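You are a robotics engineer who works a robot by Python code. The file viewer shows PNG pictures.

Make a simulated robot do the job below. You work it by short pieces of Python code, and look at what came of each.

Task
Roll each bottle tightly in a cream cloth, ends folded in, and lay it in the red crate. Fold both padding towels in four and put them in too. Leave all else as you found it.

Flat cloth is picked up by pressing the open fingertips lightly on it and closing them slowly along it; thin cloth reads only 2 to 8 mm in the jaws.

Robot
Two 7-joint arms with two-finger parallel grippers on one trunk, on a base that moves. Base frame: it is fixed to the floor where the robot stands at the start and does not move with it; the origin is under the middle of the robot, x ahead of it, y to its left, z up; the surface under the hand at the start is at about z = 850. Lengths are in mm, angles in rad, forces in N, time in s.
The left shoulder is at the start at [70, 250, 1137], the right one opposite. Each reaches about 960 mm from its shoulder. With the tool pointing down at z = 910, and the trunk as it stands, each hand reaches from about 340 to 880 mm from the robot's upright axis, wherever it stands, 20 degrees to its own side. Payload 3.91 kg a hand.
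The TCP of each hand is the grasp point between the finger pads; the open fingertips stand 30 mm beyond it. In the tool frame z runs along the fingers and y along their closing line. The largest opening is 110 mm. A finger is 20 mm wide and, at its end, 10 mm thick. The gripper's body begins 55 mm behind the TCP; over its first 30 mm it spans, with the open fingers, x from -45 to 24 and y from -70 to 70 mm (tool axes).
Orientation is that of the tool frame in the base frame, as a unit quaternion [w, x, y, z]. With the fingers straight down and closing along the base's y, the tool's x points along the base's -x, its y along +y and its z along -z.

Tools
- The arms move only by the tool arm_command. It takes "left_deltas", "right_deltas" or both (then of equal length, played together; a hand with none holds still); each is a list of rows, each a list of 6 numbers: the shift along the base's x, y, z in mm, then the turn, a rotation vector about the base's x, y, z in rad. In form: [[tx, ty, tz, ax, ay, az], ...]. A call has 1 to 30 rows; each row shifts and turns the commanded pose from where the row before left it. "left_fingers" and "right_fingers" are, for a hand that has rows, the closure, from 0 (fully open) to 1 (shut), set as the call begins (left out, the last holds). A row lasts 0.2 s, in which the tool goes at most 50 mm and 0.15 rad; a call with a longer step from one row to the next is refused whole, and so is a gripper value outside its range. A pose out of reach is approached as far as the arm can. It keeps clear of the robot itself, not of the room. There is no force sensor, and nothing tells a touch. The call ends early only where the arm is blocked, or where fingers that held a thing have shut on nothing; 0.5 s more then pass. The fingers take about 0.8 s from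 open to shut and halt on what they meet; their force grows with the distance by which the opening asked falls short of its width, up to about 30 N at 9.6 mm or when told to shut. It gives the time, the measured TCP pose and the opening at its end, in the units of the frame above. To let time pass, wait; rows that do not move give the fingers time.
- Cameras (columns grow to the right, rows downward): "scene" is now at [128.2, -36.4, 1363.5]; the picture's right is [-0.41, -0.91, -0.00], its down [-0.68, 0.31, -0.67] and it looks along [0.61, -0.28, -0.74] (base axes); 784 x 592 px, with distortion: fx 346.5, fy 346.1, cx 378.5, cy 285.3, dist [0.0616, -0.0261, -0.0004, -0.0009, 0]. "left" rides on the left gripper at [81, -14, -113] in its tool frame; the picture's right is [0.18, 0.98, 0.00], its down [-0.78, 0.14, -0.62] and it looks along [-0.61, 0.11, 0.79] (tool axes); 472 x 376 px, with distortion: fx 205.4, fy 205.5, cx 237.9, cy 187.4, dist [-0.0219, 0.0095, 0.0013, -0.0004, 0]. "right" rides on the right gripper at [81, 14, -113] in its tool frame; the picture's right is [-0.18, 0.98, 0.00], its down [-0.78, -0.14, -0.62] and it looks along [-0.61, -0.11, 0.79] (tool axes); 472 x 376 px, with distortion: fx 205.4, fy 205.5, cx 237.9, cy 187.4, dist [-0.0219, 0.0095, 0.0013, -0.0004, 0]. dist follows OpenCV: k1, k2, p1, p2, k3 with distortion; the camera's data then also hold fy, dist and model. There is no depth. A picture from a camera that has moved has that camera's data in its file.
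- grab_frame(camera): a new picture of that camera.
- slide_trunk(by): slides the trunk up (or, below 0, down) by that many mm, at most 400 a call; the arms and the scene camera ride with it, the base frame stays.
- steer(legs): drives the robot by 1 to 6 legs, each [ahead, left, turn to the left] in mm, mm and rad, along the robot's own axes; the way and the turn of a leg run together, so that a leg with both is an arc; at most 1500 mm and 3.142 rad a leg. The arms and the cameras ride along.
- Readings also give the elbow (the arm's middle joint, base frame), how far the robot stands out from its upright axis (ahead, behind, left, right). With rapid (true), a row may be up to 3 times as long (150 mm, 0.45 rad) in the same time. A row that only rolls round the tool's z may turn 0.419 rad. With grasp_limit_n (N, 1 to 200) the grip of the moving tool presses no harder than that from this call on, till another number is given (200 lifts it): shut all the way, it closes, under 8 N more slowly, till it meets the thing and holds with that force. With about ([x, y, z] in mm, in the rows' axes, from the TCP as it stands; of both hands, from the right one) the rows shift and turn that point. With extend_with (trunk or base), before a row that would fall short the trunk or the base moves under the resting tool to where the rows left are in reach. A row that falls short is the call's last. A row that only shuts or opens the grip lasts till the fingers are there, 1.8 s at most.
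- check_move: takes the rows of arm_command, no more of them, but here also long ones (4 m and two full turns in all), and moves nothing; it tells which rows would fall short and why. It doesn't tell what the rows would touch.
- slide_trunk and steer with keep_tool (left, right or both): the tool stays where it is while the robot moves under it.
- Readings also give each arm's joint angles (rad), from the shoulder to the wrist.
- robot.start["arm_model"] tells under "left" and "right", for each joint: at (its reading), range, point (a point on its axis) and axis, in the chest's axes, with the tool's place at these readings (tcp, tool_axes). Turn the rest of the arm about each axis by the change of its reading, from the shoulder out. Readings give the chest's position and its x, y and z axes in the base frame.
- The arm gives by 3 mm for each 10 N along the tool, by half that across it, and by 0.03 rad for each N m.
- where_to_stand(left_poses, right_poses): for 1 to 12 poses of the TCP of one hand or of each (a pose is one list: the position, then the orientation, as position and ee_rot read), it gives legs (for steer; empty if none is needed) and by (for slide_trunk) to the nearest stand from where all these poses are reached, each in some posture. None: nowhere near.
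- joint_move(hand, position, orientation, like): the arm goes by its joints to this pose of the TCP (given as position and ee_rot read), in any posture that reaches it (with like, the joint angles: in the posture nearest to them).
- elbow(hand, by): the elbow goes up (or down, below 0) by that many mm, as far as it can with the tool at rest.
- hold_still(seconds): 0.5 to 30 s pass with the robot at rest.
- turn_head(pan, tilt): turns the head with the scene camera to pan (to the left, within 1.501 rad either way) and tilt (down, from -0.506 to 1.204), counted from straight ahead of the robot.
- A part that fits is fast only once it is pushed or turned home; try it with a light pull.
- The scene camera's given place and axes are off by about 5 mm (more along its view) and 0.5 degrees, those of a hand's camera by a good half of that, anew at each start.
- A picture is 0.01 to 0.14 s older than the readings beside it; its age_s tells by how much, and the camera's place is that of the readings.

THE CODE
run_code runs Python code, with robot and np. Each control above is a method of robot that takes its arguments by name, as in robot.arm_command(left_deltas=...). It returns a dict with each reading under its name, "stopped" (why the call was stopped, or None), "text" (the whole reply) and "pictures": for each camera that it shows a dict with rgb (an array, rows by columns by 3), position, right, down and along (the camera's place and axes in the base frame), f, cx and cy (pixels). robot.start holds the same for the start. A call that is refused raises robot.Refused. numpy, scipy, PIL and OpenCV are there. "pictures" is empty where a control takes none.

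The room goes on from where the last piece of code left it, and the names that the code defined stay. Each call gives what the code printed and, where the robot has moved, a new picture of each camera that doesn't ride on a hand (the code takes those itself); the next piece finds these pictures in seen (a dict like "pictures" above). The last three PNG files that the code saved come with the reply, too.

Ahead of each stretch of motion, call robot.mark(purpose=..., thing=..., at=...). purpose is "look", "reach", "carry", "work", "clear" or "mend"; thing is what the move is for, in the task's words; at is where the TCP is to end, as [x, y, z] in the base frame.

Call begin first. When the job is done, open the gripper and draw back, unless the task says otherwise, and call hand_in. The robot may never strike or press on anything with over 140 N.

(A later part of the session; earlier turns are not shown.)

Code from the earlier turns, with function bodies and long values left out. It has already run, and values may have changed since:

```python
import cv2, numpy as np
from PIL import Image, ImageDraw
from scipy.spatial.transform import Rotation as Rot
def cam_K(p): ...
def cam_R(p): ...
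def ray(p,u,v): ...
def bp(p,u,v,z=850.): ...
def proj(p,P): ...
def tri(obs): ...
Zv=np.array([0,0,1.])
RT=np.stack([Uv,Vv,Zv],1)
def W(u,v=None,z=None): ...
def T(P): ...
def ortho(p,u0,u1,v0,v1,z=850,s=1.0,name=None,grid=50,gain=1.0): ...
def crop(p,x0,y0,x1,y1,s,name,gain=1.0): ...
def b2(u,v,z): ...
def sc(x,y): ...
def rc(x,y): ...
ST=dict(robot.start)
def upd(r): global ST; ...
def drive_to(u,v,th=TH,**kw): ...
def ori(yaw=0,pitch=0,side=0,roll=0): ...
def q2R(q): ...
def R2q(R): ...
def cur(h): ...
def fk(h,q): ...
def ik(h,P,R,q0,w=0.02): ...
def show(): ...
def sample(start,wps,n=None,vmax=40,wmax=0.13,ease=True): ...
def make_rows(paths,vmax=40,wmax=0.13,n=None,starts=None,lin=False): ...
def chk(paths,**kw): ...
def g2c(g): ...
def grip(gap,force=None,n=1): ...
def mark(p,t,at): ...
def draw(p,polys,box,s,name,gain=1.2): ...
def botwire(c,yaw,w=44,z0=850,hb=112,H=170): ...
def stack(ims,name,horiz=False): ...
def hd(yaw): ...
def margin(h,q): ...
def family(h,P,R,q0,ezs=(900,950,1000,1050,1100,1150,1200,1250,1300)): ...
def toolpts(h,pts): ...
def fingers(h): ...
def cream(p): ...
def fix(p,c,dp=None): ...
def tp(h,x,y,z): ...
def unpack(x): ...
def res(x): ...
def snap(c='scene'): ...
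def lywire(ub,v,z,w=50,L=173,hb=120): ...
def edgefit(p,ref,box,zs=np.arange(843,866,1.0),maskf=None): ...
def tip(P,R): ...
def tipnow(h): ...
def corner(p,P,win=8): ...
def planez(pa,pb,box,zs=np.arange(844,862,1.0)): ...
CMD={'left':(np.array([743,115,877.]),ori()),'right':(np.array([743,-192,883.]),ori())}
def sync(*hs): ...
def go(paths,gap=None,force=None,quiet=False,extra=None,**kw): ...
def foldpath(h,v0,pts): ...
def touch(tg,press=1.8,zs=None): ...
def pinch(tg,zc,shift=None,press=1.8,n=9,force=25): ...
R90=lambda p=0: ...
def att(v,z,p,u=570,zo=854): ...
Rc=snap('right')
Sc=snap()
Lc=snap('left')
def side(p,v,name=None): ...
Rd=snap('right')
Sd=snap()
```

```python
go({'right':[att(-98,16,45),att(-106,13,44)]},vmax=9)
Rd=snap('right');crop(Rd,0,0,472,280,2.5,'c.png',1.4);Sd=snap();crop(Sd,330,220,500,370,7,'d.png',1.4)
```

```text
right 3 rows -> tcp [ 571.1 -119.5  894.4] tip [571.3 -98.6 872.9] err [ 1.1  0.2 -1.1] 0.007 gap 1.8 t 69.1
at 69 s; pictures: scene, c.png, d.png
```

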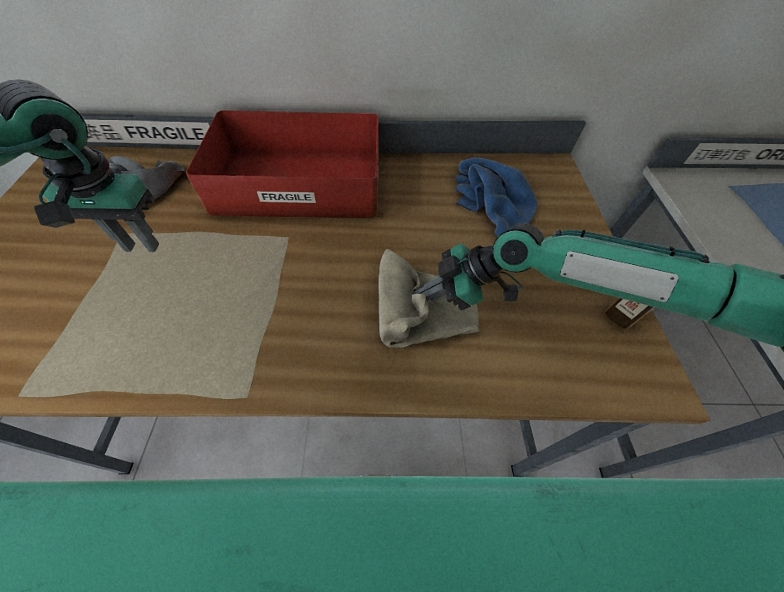

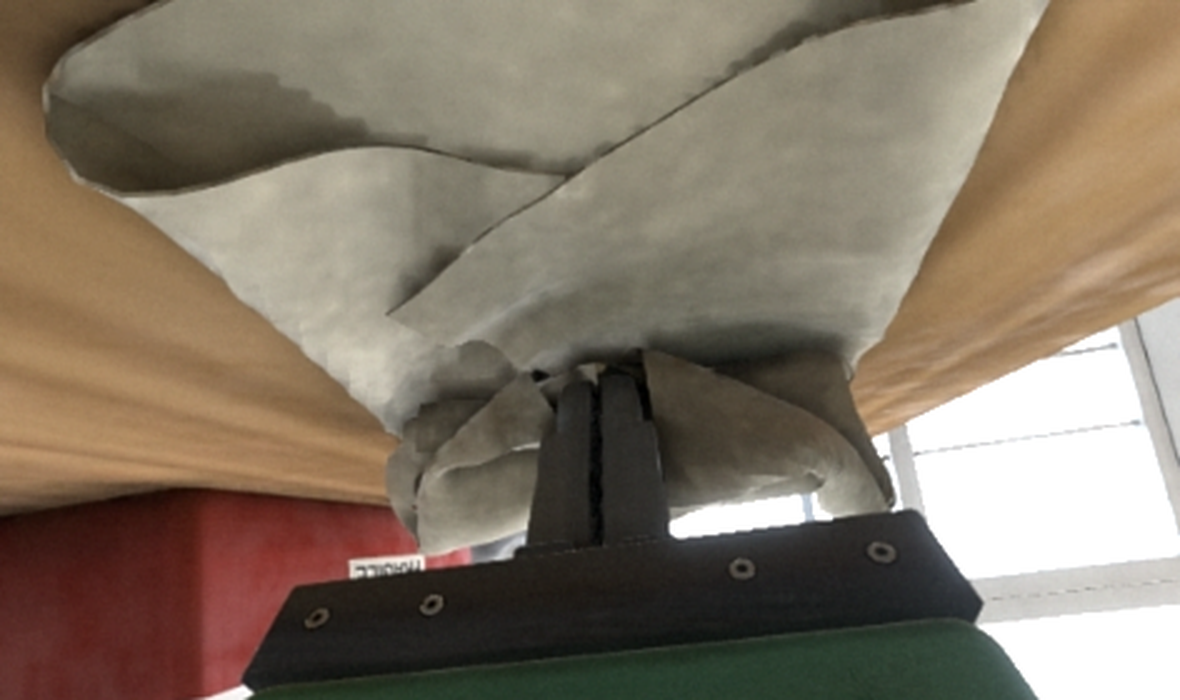

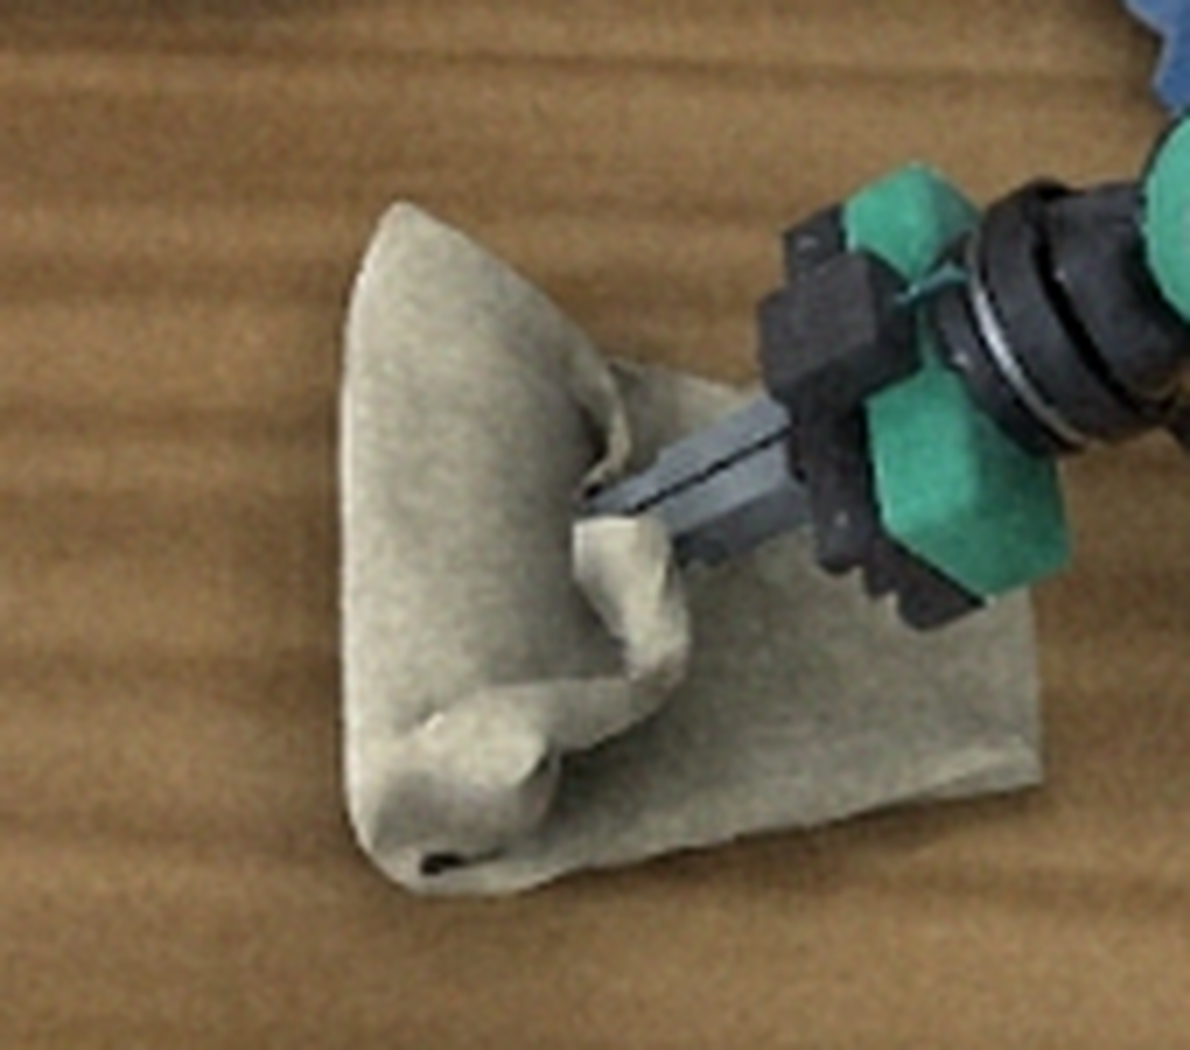

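```python
mark('clear','first bottle in its cream cloth',[570,-160,950])
grip({'right':14},force=200)
go({'right':[tip([571,-122,890],R90(44)),tip([570,-140,935],ori(70,25))]},vmax=25)
mark('reach','first bottle in its cream cloth',[560,-58,900])
go({'right':[tip([565,-110,965],ori(30,8)),tip([560,-62,965],ori())]},gap={'right':105})
Rd=snap('right');crop(Rd,0,0,472,280,2.5,'c.png',1.2);Sd=snap();crop(Sd,330,220,500,370,7,'d.png',1.4)
ortho(Rd,440,700,-260,40,885,3.5,'o.png',grid=20)
```

```text
{'right': (13.8, array([ 571.1, -120. ,  894.5]))} None
right 6 rows -> tcp [ 566.6 -152.5  961.8] tip [ 571.1 -140.5  934.7] err [ 1.  -0.6 -0.4] 0.006 gap 13.8 t 71.4
right 11 rows -> tcp [560.7 -61.4 994.7] tip [560.8 -61.7 964.7] err [ 0.7  0.6 -0.3] 0.011 gap 105.0 t 74.1
at 74 s; pictures: scene, c.png, d.png, o.png
```

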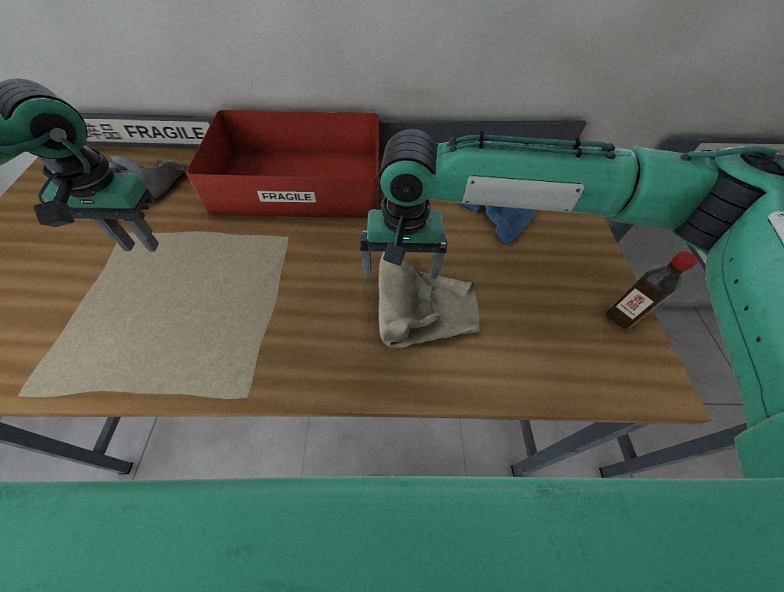

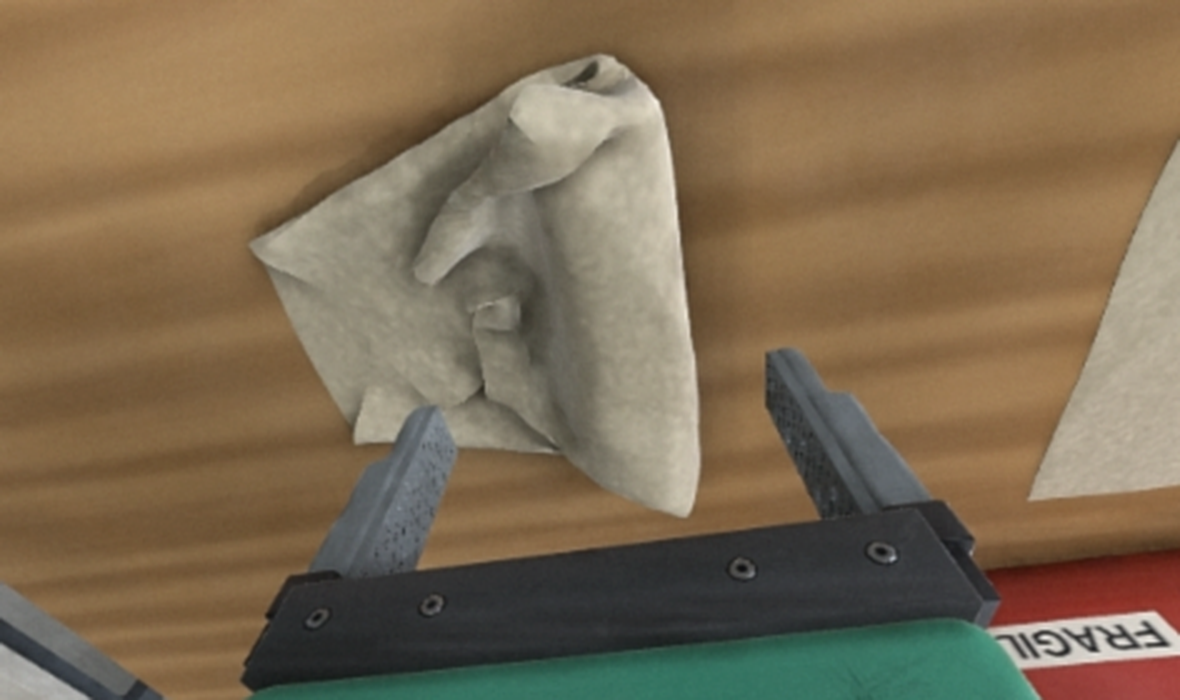

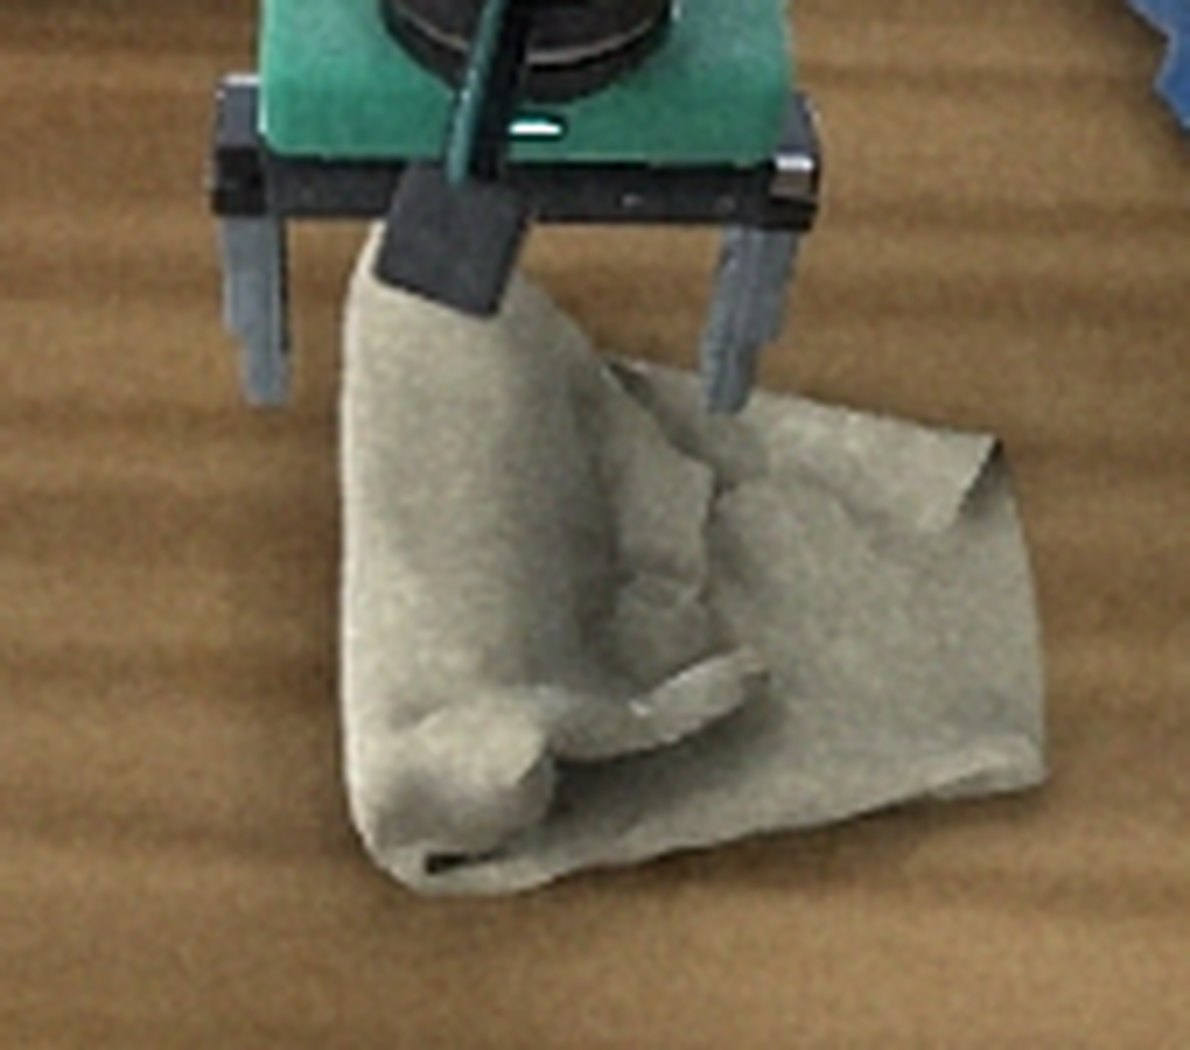

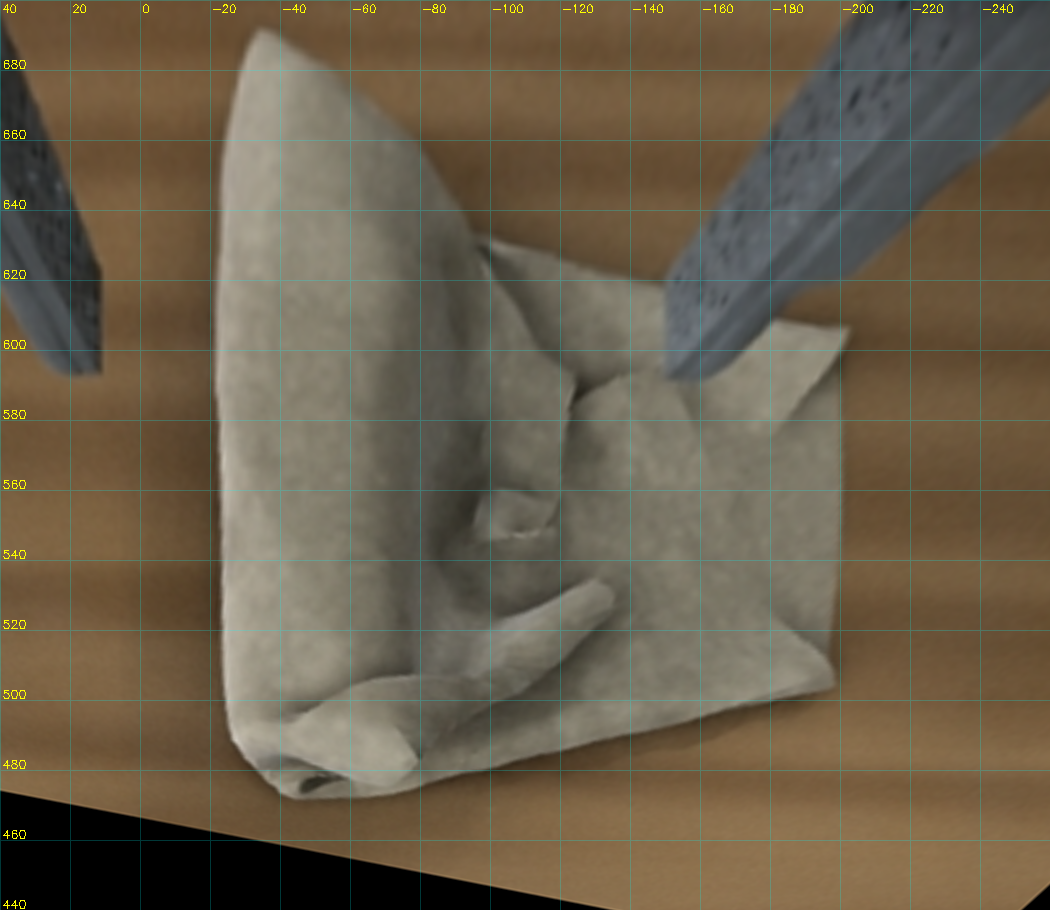

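```python
go({'right':[tip([562,-53,887],ori())]},vmax=25,gap={'right':88})
grip({'right':0},force=18)
Rd=snap('right');crop(Rd,0,0,472,280,2.5,'c.png',1.2);Sd=snap();crop(Sd,330,220,500,370,7,'d.png',1.4)
```

```text
right 4 rows -> tcp [563.3 -52.2 916.3] tip [563.3 -52.2 886.3] err [ 1.3  0.8 -0.7] 0.006 gap 88.1 t 75.3
{'right': (51.7, array([562.9, -52.3, 916.5]))} None
at 77 s; pictures: scene, c.png, d.png
```

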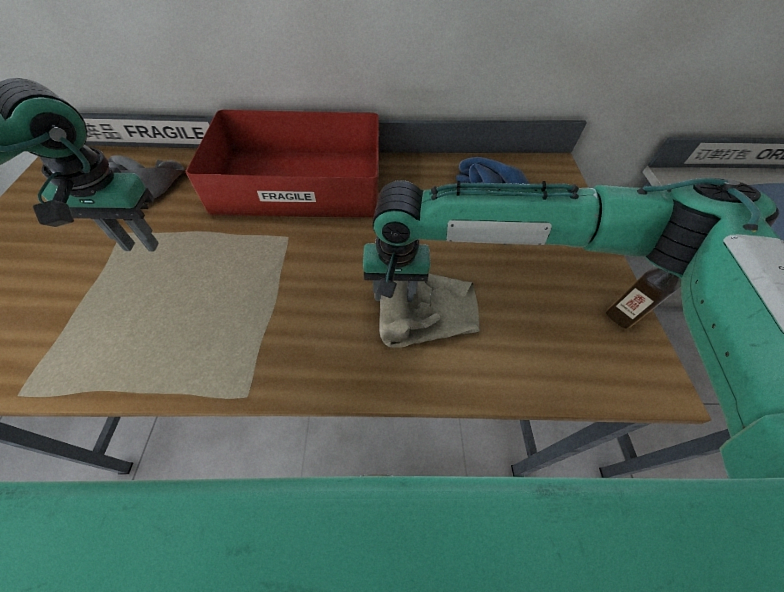

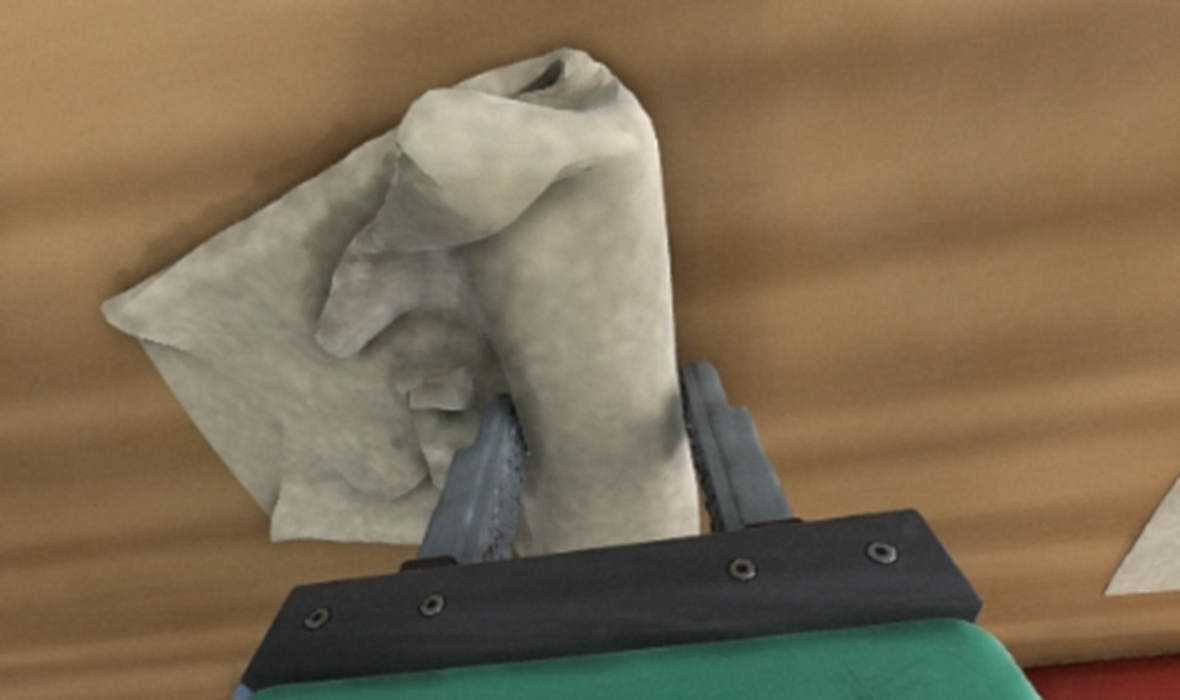

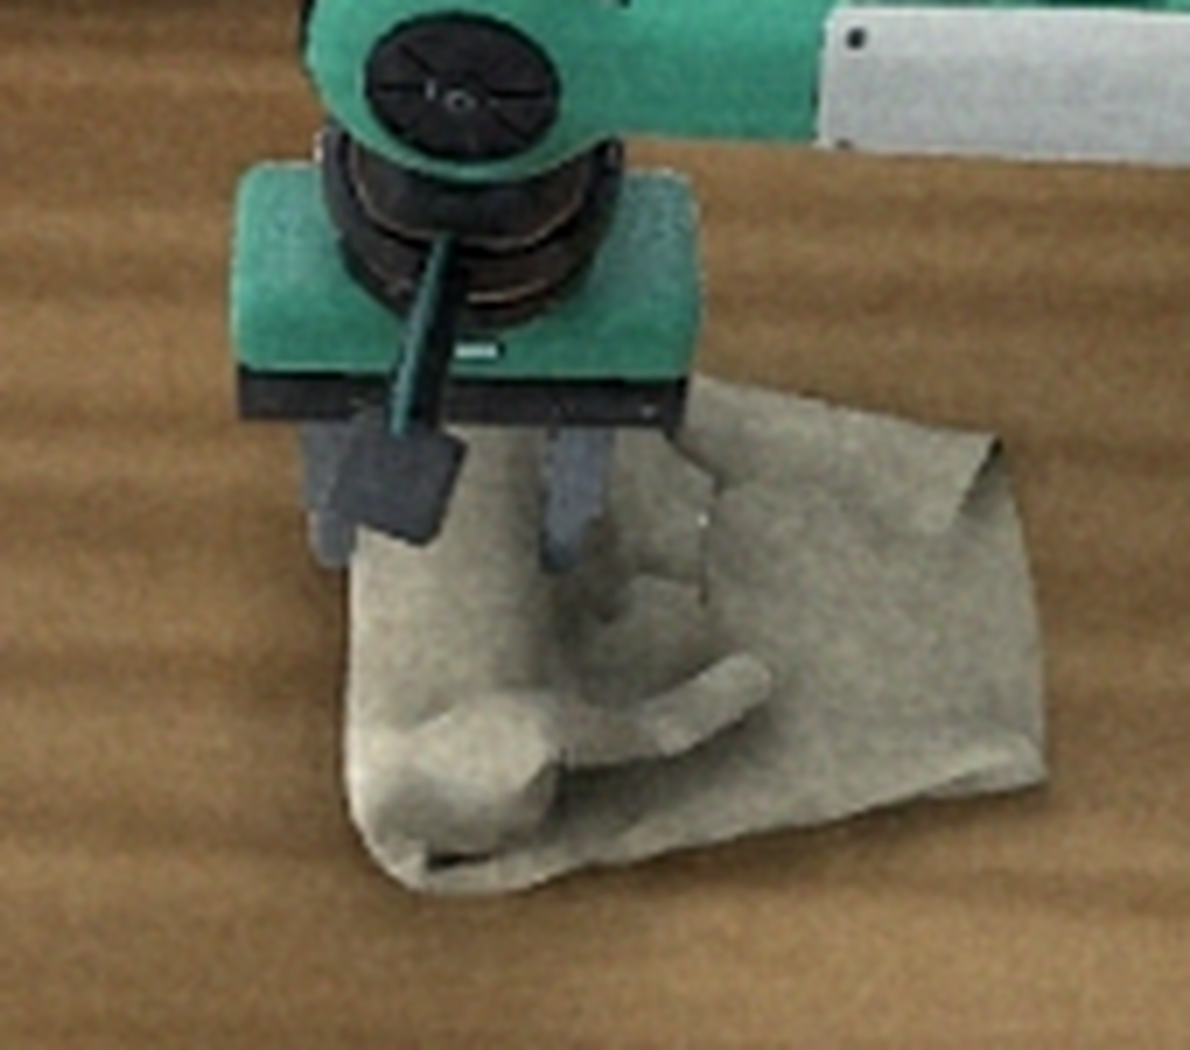

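```python
def rollpath(h,zc,th_end=60,sgn=1,lift=4,tight=4,yaw=0,ths=None):
    P0,Rr0=CMD[h]; t0=P0+30*Rr0[:,2]; c0=np.array([t0[0],t0[1],zc]); ax=hd(yaw); fw=-sgn*hd(yaw+90)
    out=[]
    for th in (ths or np.linspace(0,th_end,6)[1:]):
        a=np.radians(th); s=17-17*(np.cos(a)-np.sin(a))+10*a-tight*th/60; hh=17*(np.cos(a)+np.sin(a))-17+lift*min(th/40,1)
        Q=Rot.from_rotvec(ax*a*sgn).as_matrix(); out.append((c0+fw*s+Zv*hh+Q@(P0-c0),Q@Rr0))
    return out
rp=rollpath('right',881)
r=chk({'right':rp},wmax=0.11)
if 'every row' in r['text']:
    mark('work','first bottle in its cream cloth',rp[-1][0])
    go({'right':rp},wmax=0.11);show()
    Rd=snap('right');crop(Rd,0,0,472,280,2.5,'c.png',1.2);Sd=snap();crop(Sd,330,220,500,370,7,'d.png',1.4)
```

```text
10 rows: every row is in reach
right 10 rows -> tcp [ 562.7 -115.3  909.8] tip [562.8 -89.4 894.7] err [ 0.7 -1.4  0.6] 0.005 gap 49.1 t 79.4
left [ 579.7  370.4 1034.8] z-axis [-0.  0. -1.] y-axis [-0.  1.  0.] gap 28.1 q [ 2.    1.14 -2.12  1.89 -1.45  1.38 -2.46] elb [ 282.  582. 1297.]
right [ 562.7 -115.3  909.8] z-axis [ 0.    0.86 -0.5 ] y-axis [0.   0.5  0.86] gap 49.1 q [ 0.85  0.88 -1.25  1.87  1.94 -0.71  0.5 ] elb [ 333. -570. 1057.]
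at 79 s; pictures: scene, c.png, d.png
```

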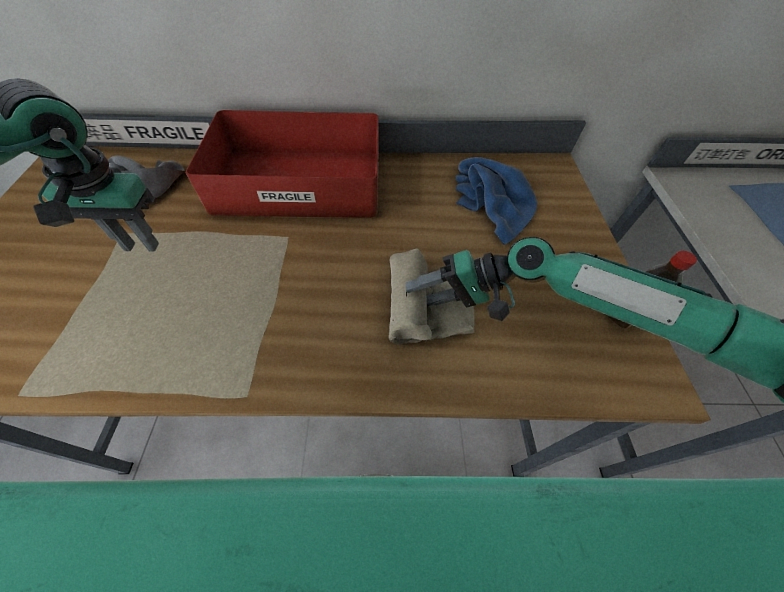

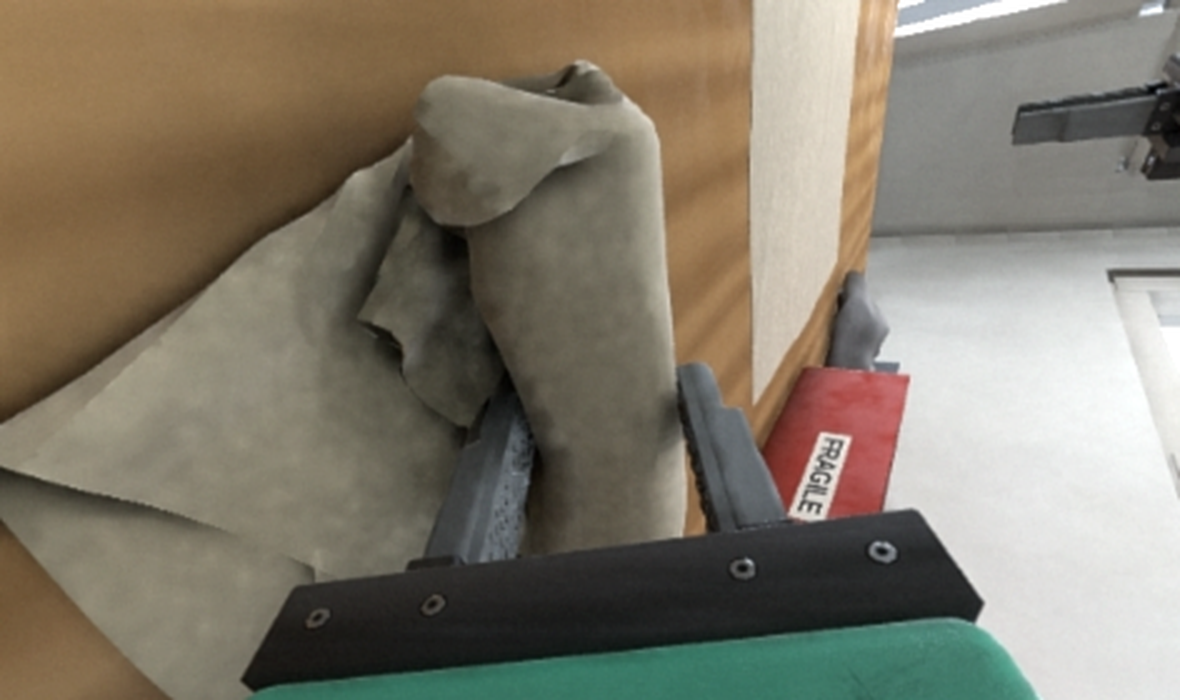

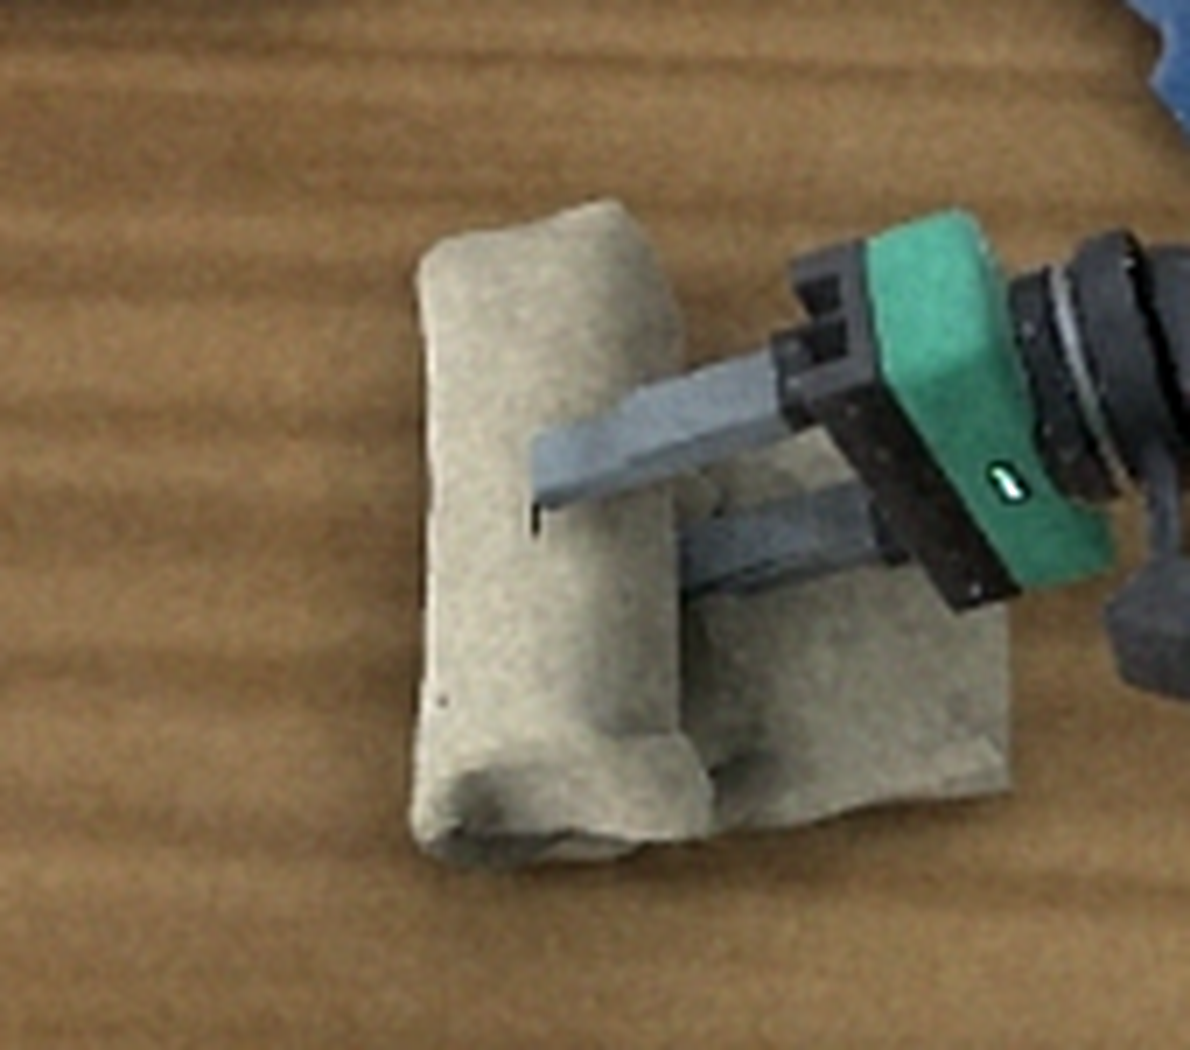

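```python
def unroll_release(h,sgn=1,open_by=9,back=38):
    P,R=CMD[h]; g=ST[h+'_finger_gap']; up=R[:,1]*np.sign(R[2,1])
    go({h:[(P+up*3,R)]},gap={h:g+open_by},force=200,n=1,quiet=True)
    go({h:[(P+up*4-R[:,2]*back*0.5,R),(P+up*6-R[:,2]*back,R)]},vmax=14)
mark('clear','first bottle in its cream cloth',[562,-150,935])
unroll_release('right')
Rd=snap('right');crop(Rd,0,0,472,280,2.5,'c.png',1.2);Sd=snap();crop(Sd,330,220,500,370,7,'d.png',1.4)
```

```text
right 3 rows -> tcp [ 562.4 -143.6  932.1] tip [ 562.4 -117.7  917. ] err [ 0.4  0.2 -1.3] 0.007 gap 58.2 t 81.6
at 82 s; pictures: scene, c.png, d.png
```

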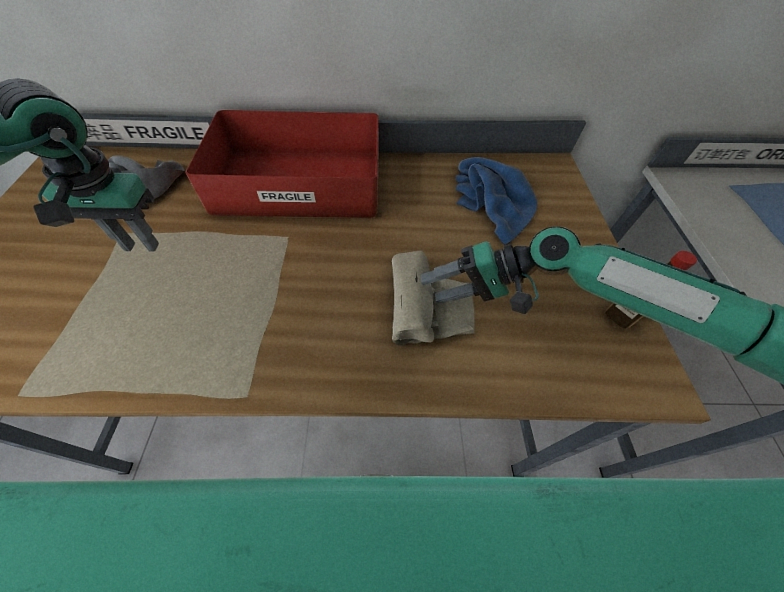

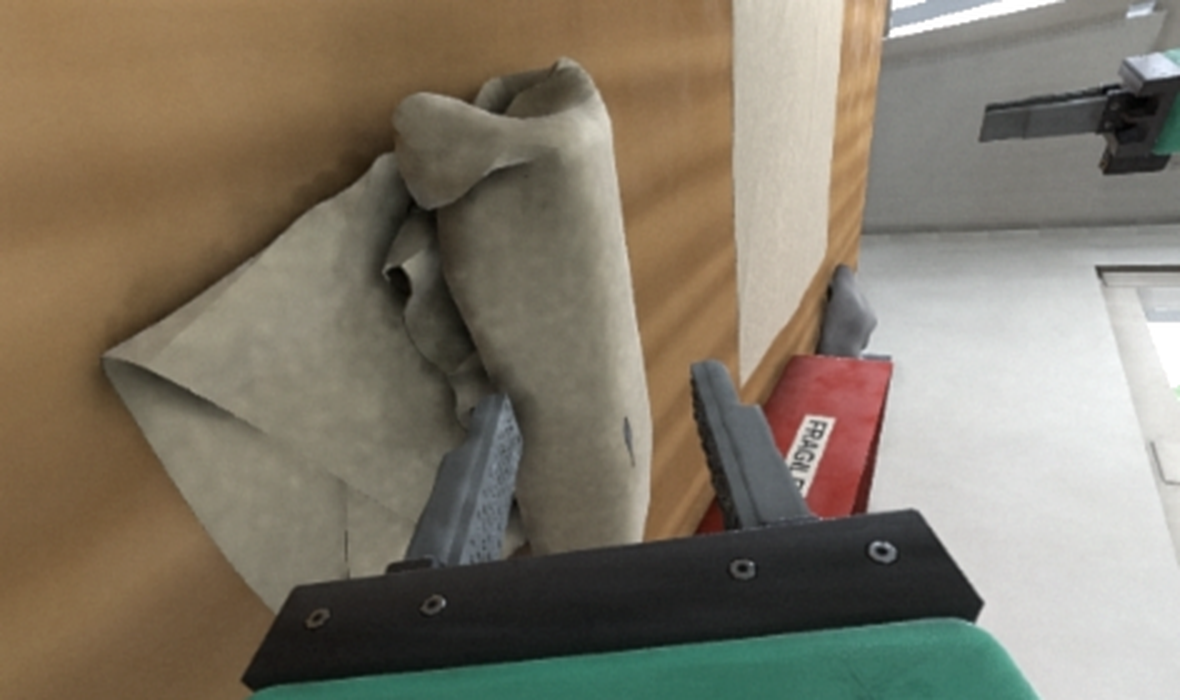

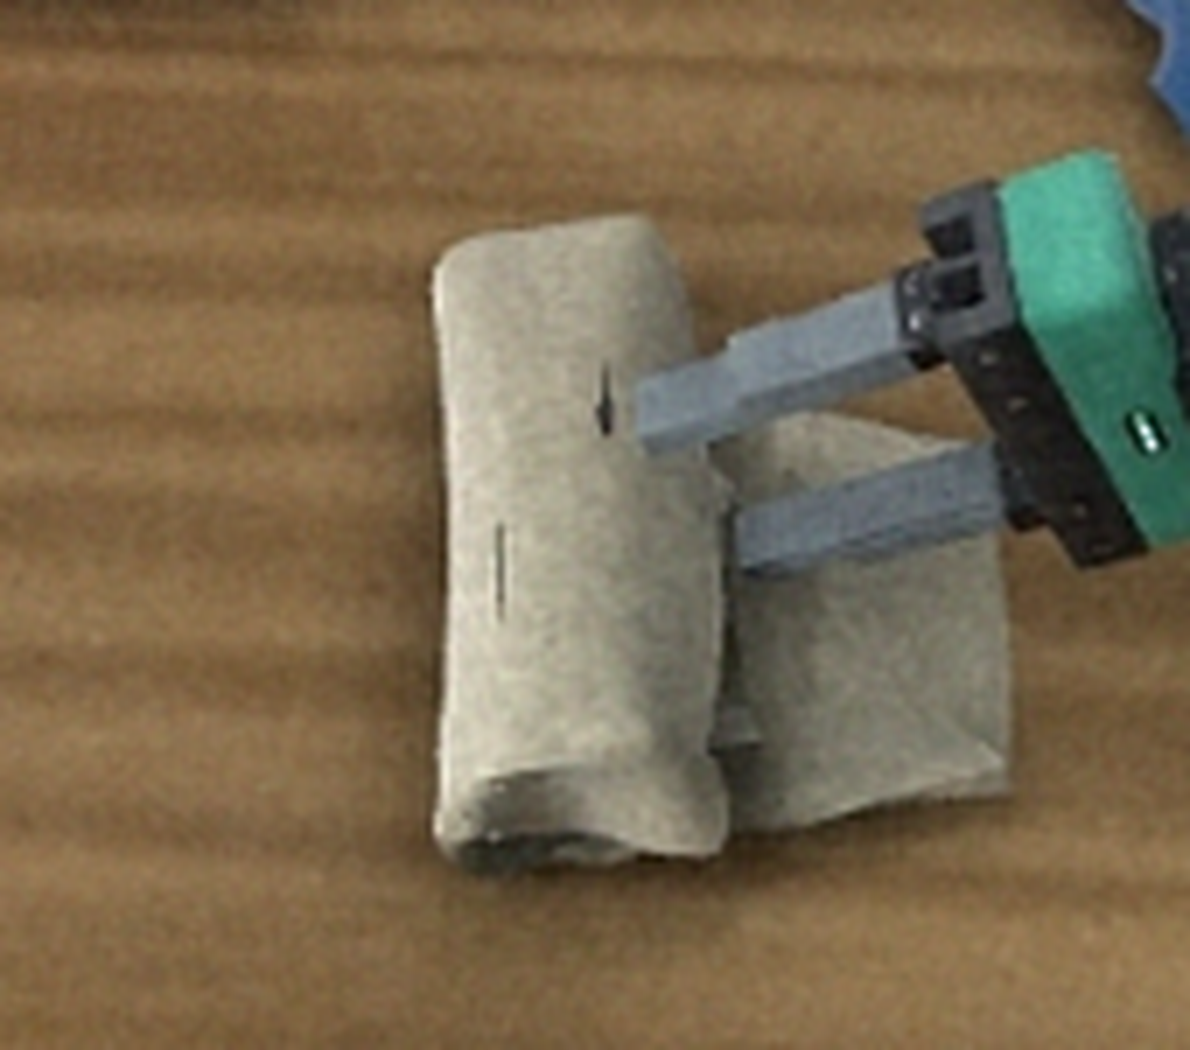

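```python
mark('reach','first bottle in its cream cloth',[562,-98,918])
go({'right':[tip([562,-118,945],ori(0,0,35)),tip([562,-100,945],ori())]},gap={'right':88},wmax=0.135)
Rd=snap('right');Sd=snap();crop(Sd,330,220,500,370,7,'d.png',1.4)
ortho(Rd,440,700,-260,0,895,3.5,'o.png',grid=20)
```

```text
right 9 rows -> tcp [562.7 -99.8 974.3] tip [562.7 -99.8 944.3] err [ 0.7  0.2 -0.7] 0.006 gap 88.1 t 83.9
at 84 s; pictures: scene, d.png, o.png
```

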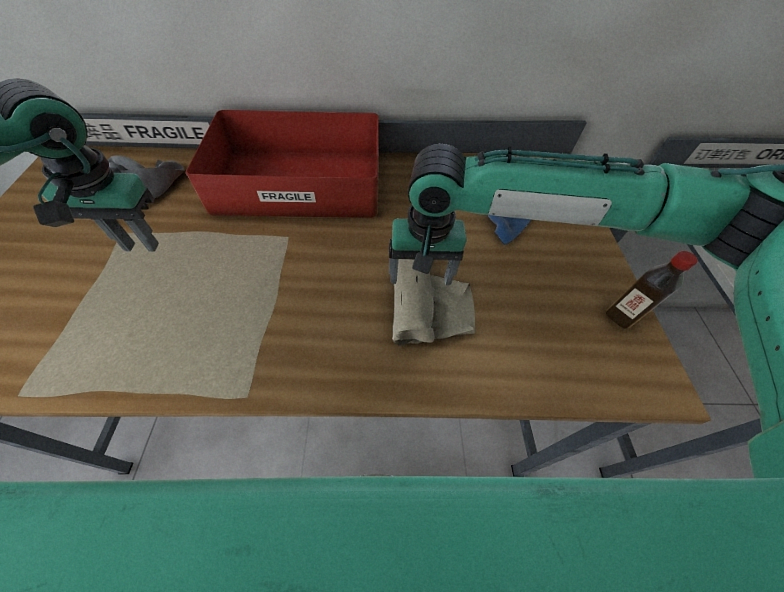

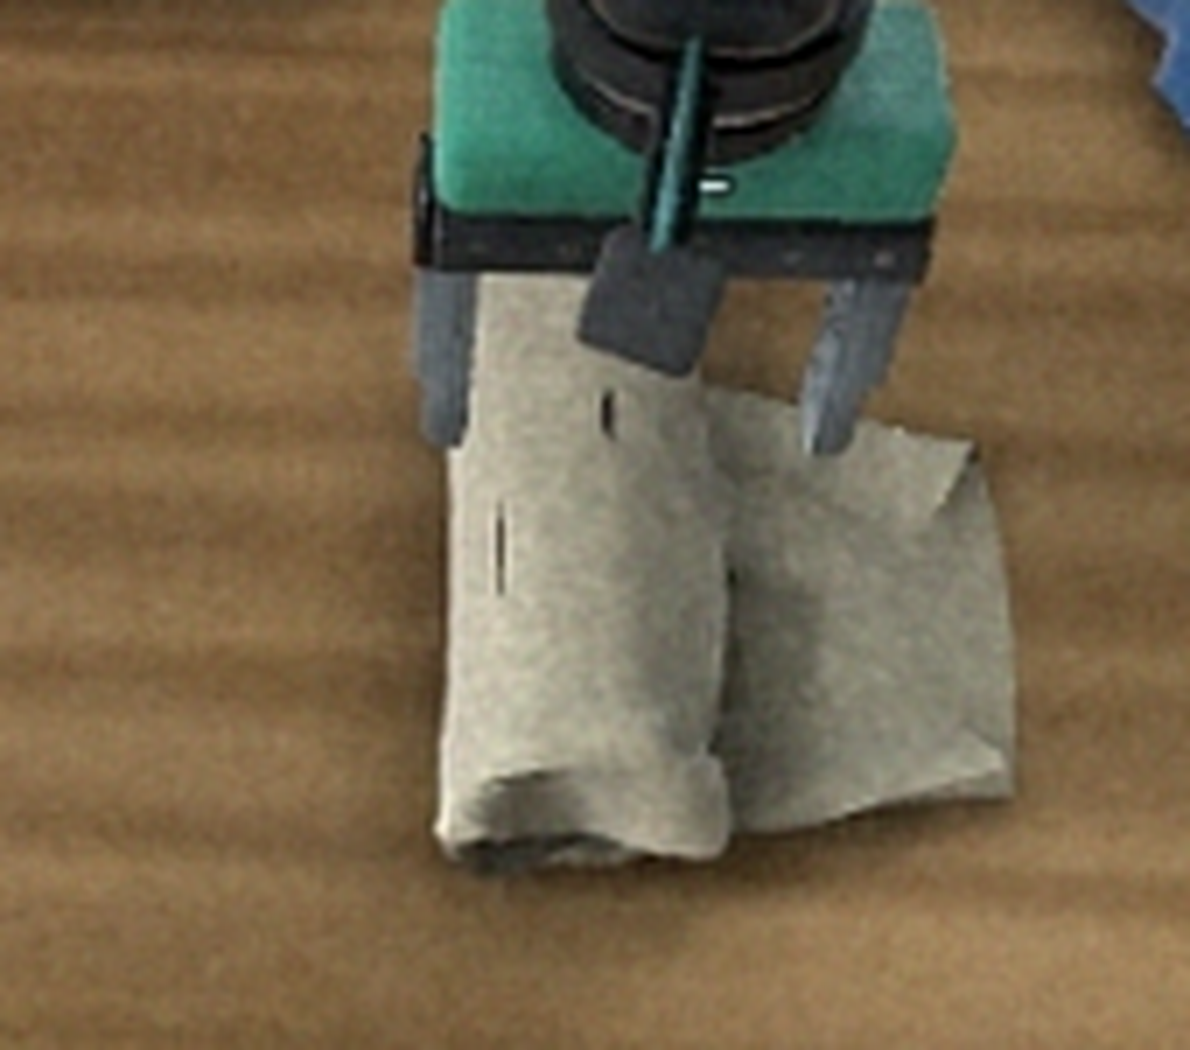

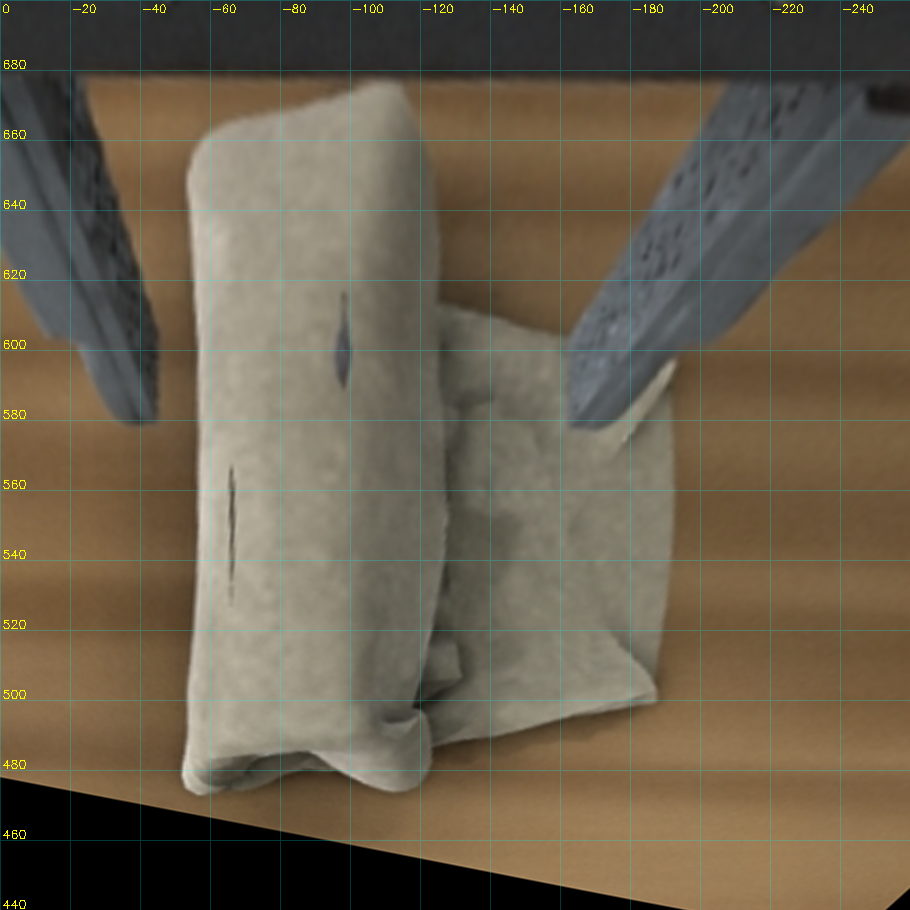

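```python
def s7(x,y): return (330+x/7-.43,220+y/7-.43)
for a,b in [((501,551),(548,-66)),((608,416),(601,-98))]:
    X,e=tri([(Sd,*s7(*a)),(Rd,*proj(Rd,W(b[0],b[1],895))[0])]);print(T(X).round(1),np.round(e,1))
crop(Rd,120,0,340,230,4.5,'c.png',1.3)
```

```text
[541.3 -67.9 913.2] [0.2 0.2]
[594.5 -98.8 903.6] [1.7 1.7]
at 84 s; pictures: c.png
```

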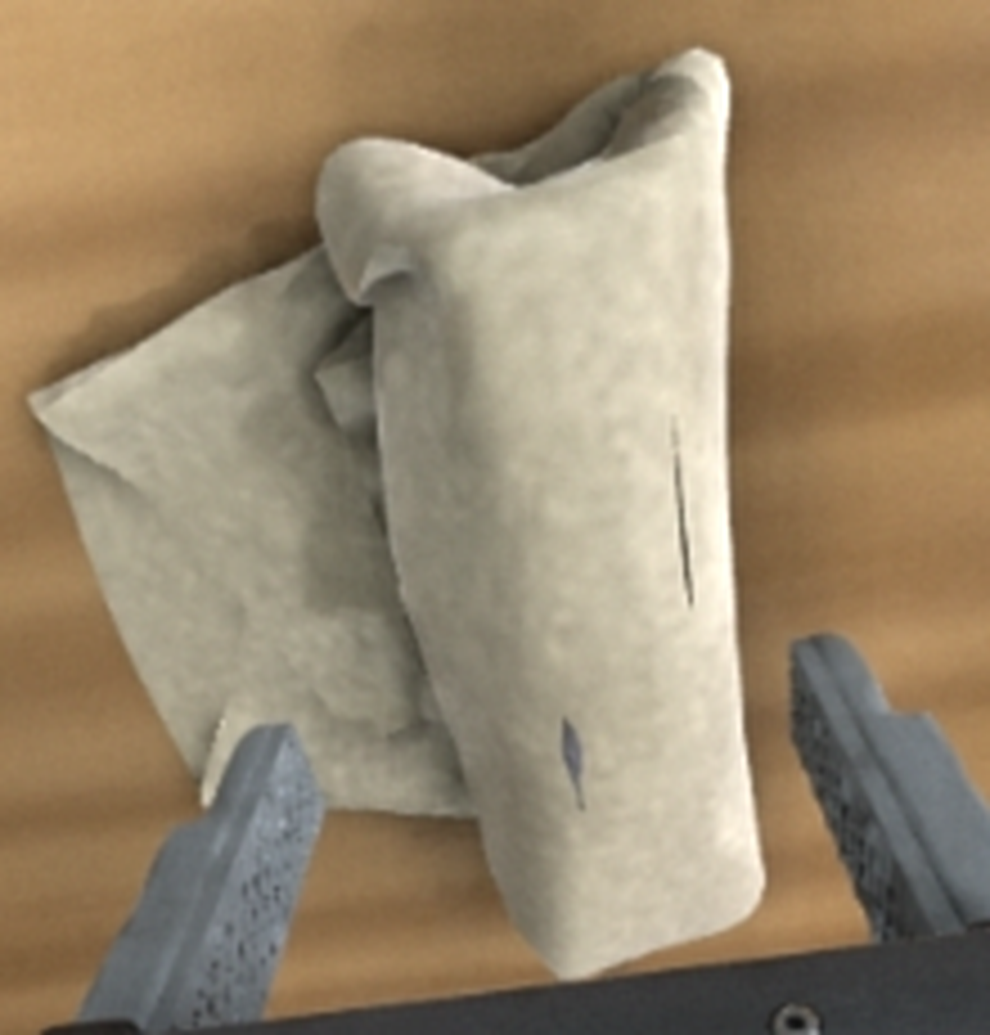

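```python
go({'right':[tip([560,-91,889],ori())]},vmax=25,gap={'right':92})
grip({'right':0},force=12)
Rd=snap('right');crop(Rd,0,0,472,280,2.5,'c.png',1.2);Sd=snap();crop(Sd,330,220,500,370,7,'d.png',1.4)
```

```text
right 3 rows -> tcp [560.8 -91.2 918.6] tip [560.8 -91.3 888.6] err [ 0.8 -0.2 -0.4] 0.007 gap 92.3 t 85.6
{'right': (51.5, array([560.5, -90.6, 918.5]))} None
at 88 s; pictures: scene, c.png, d.png
```

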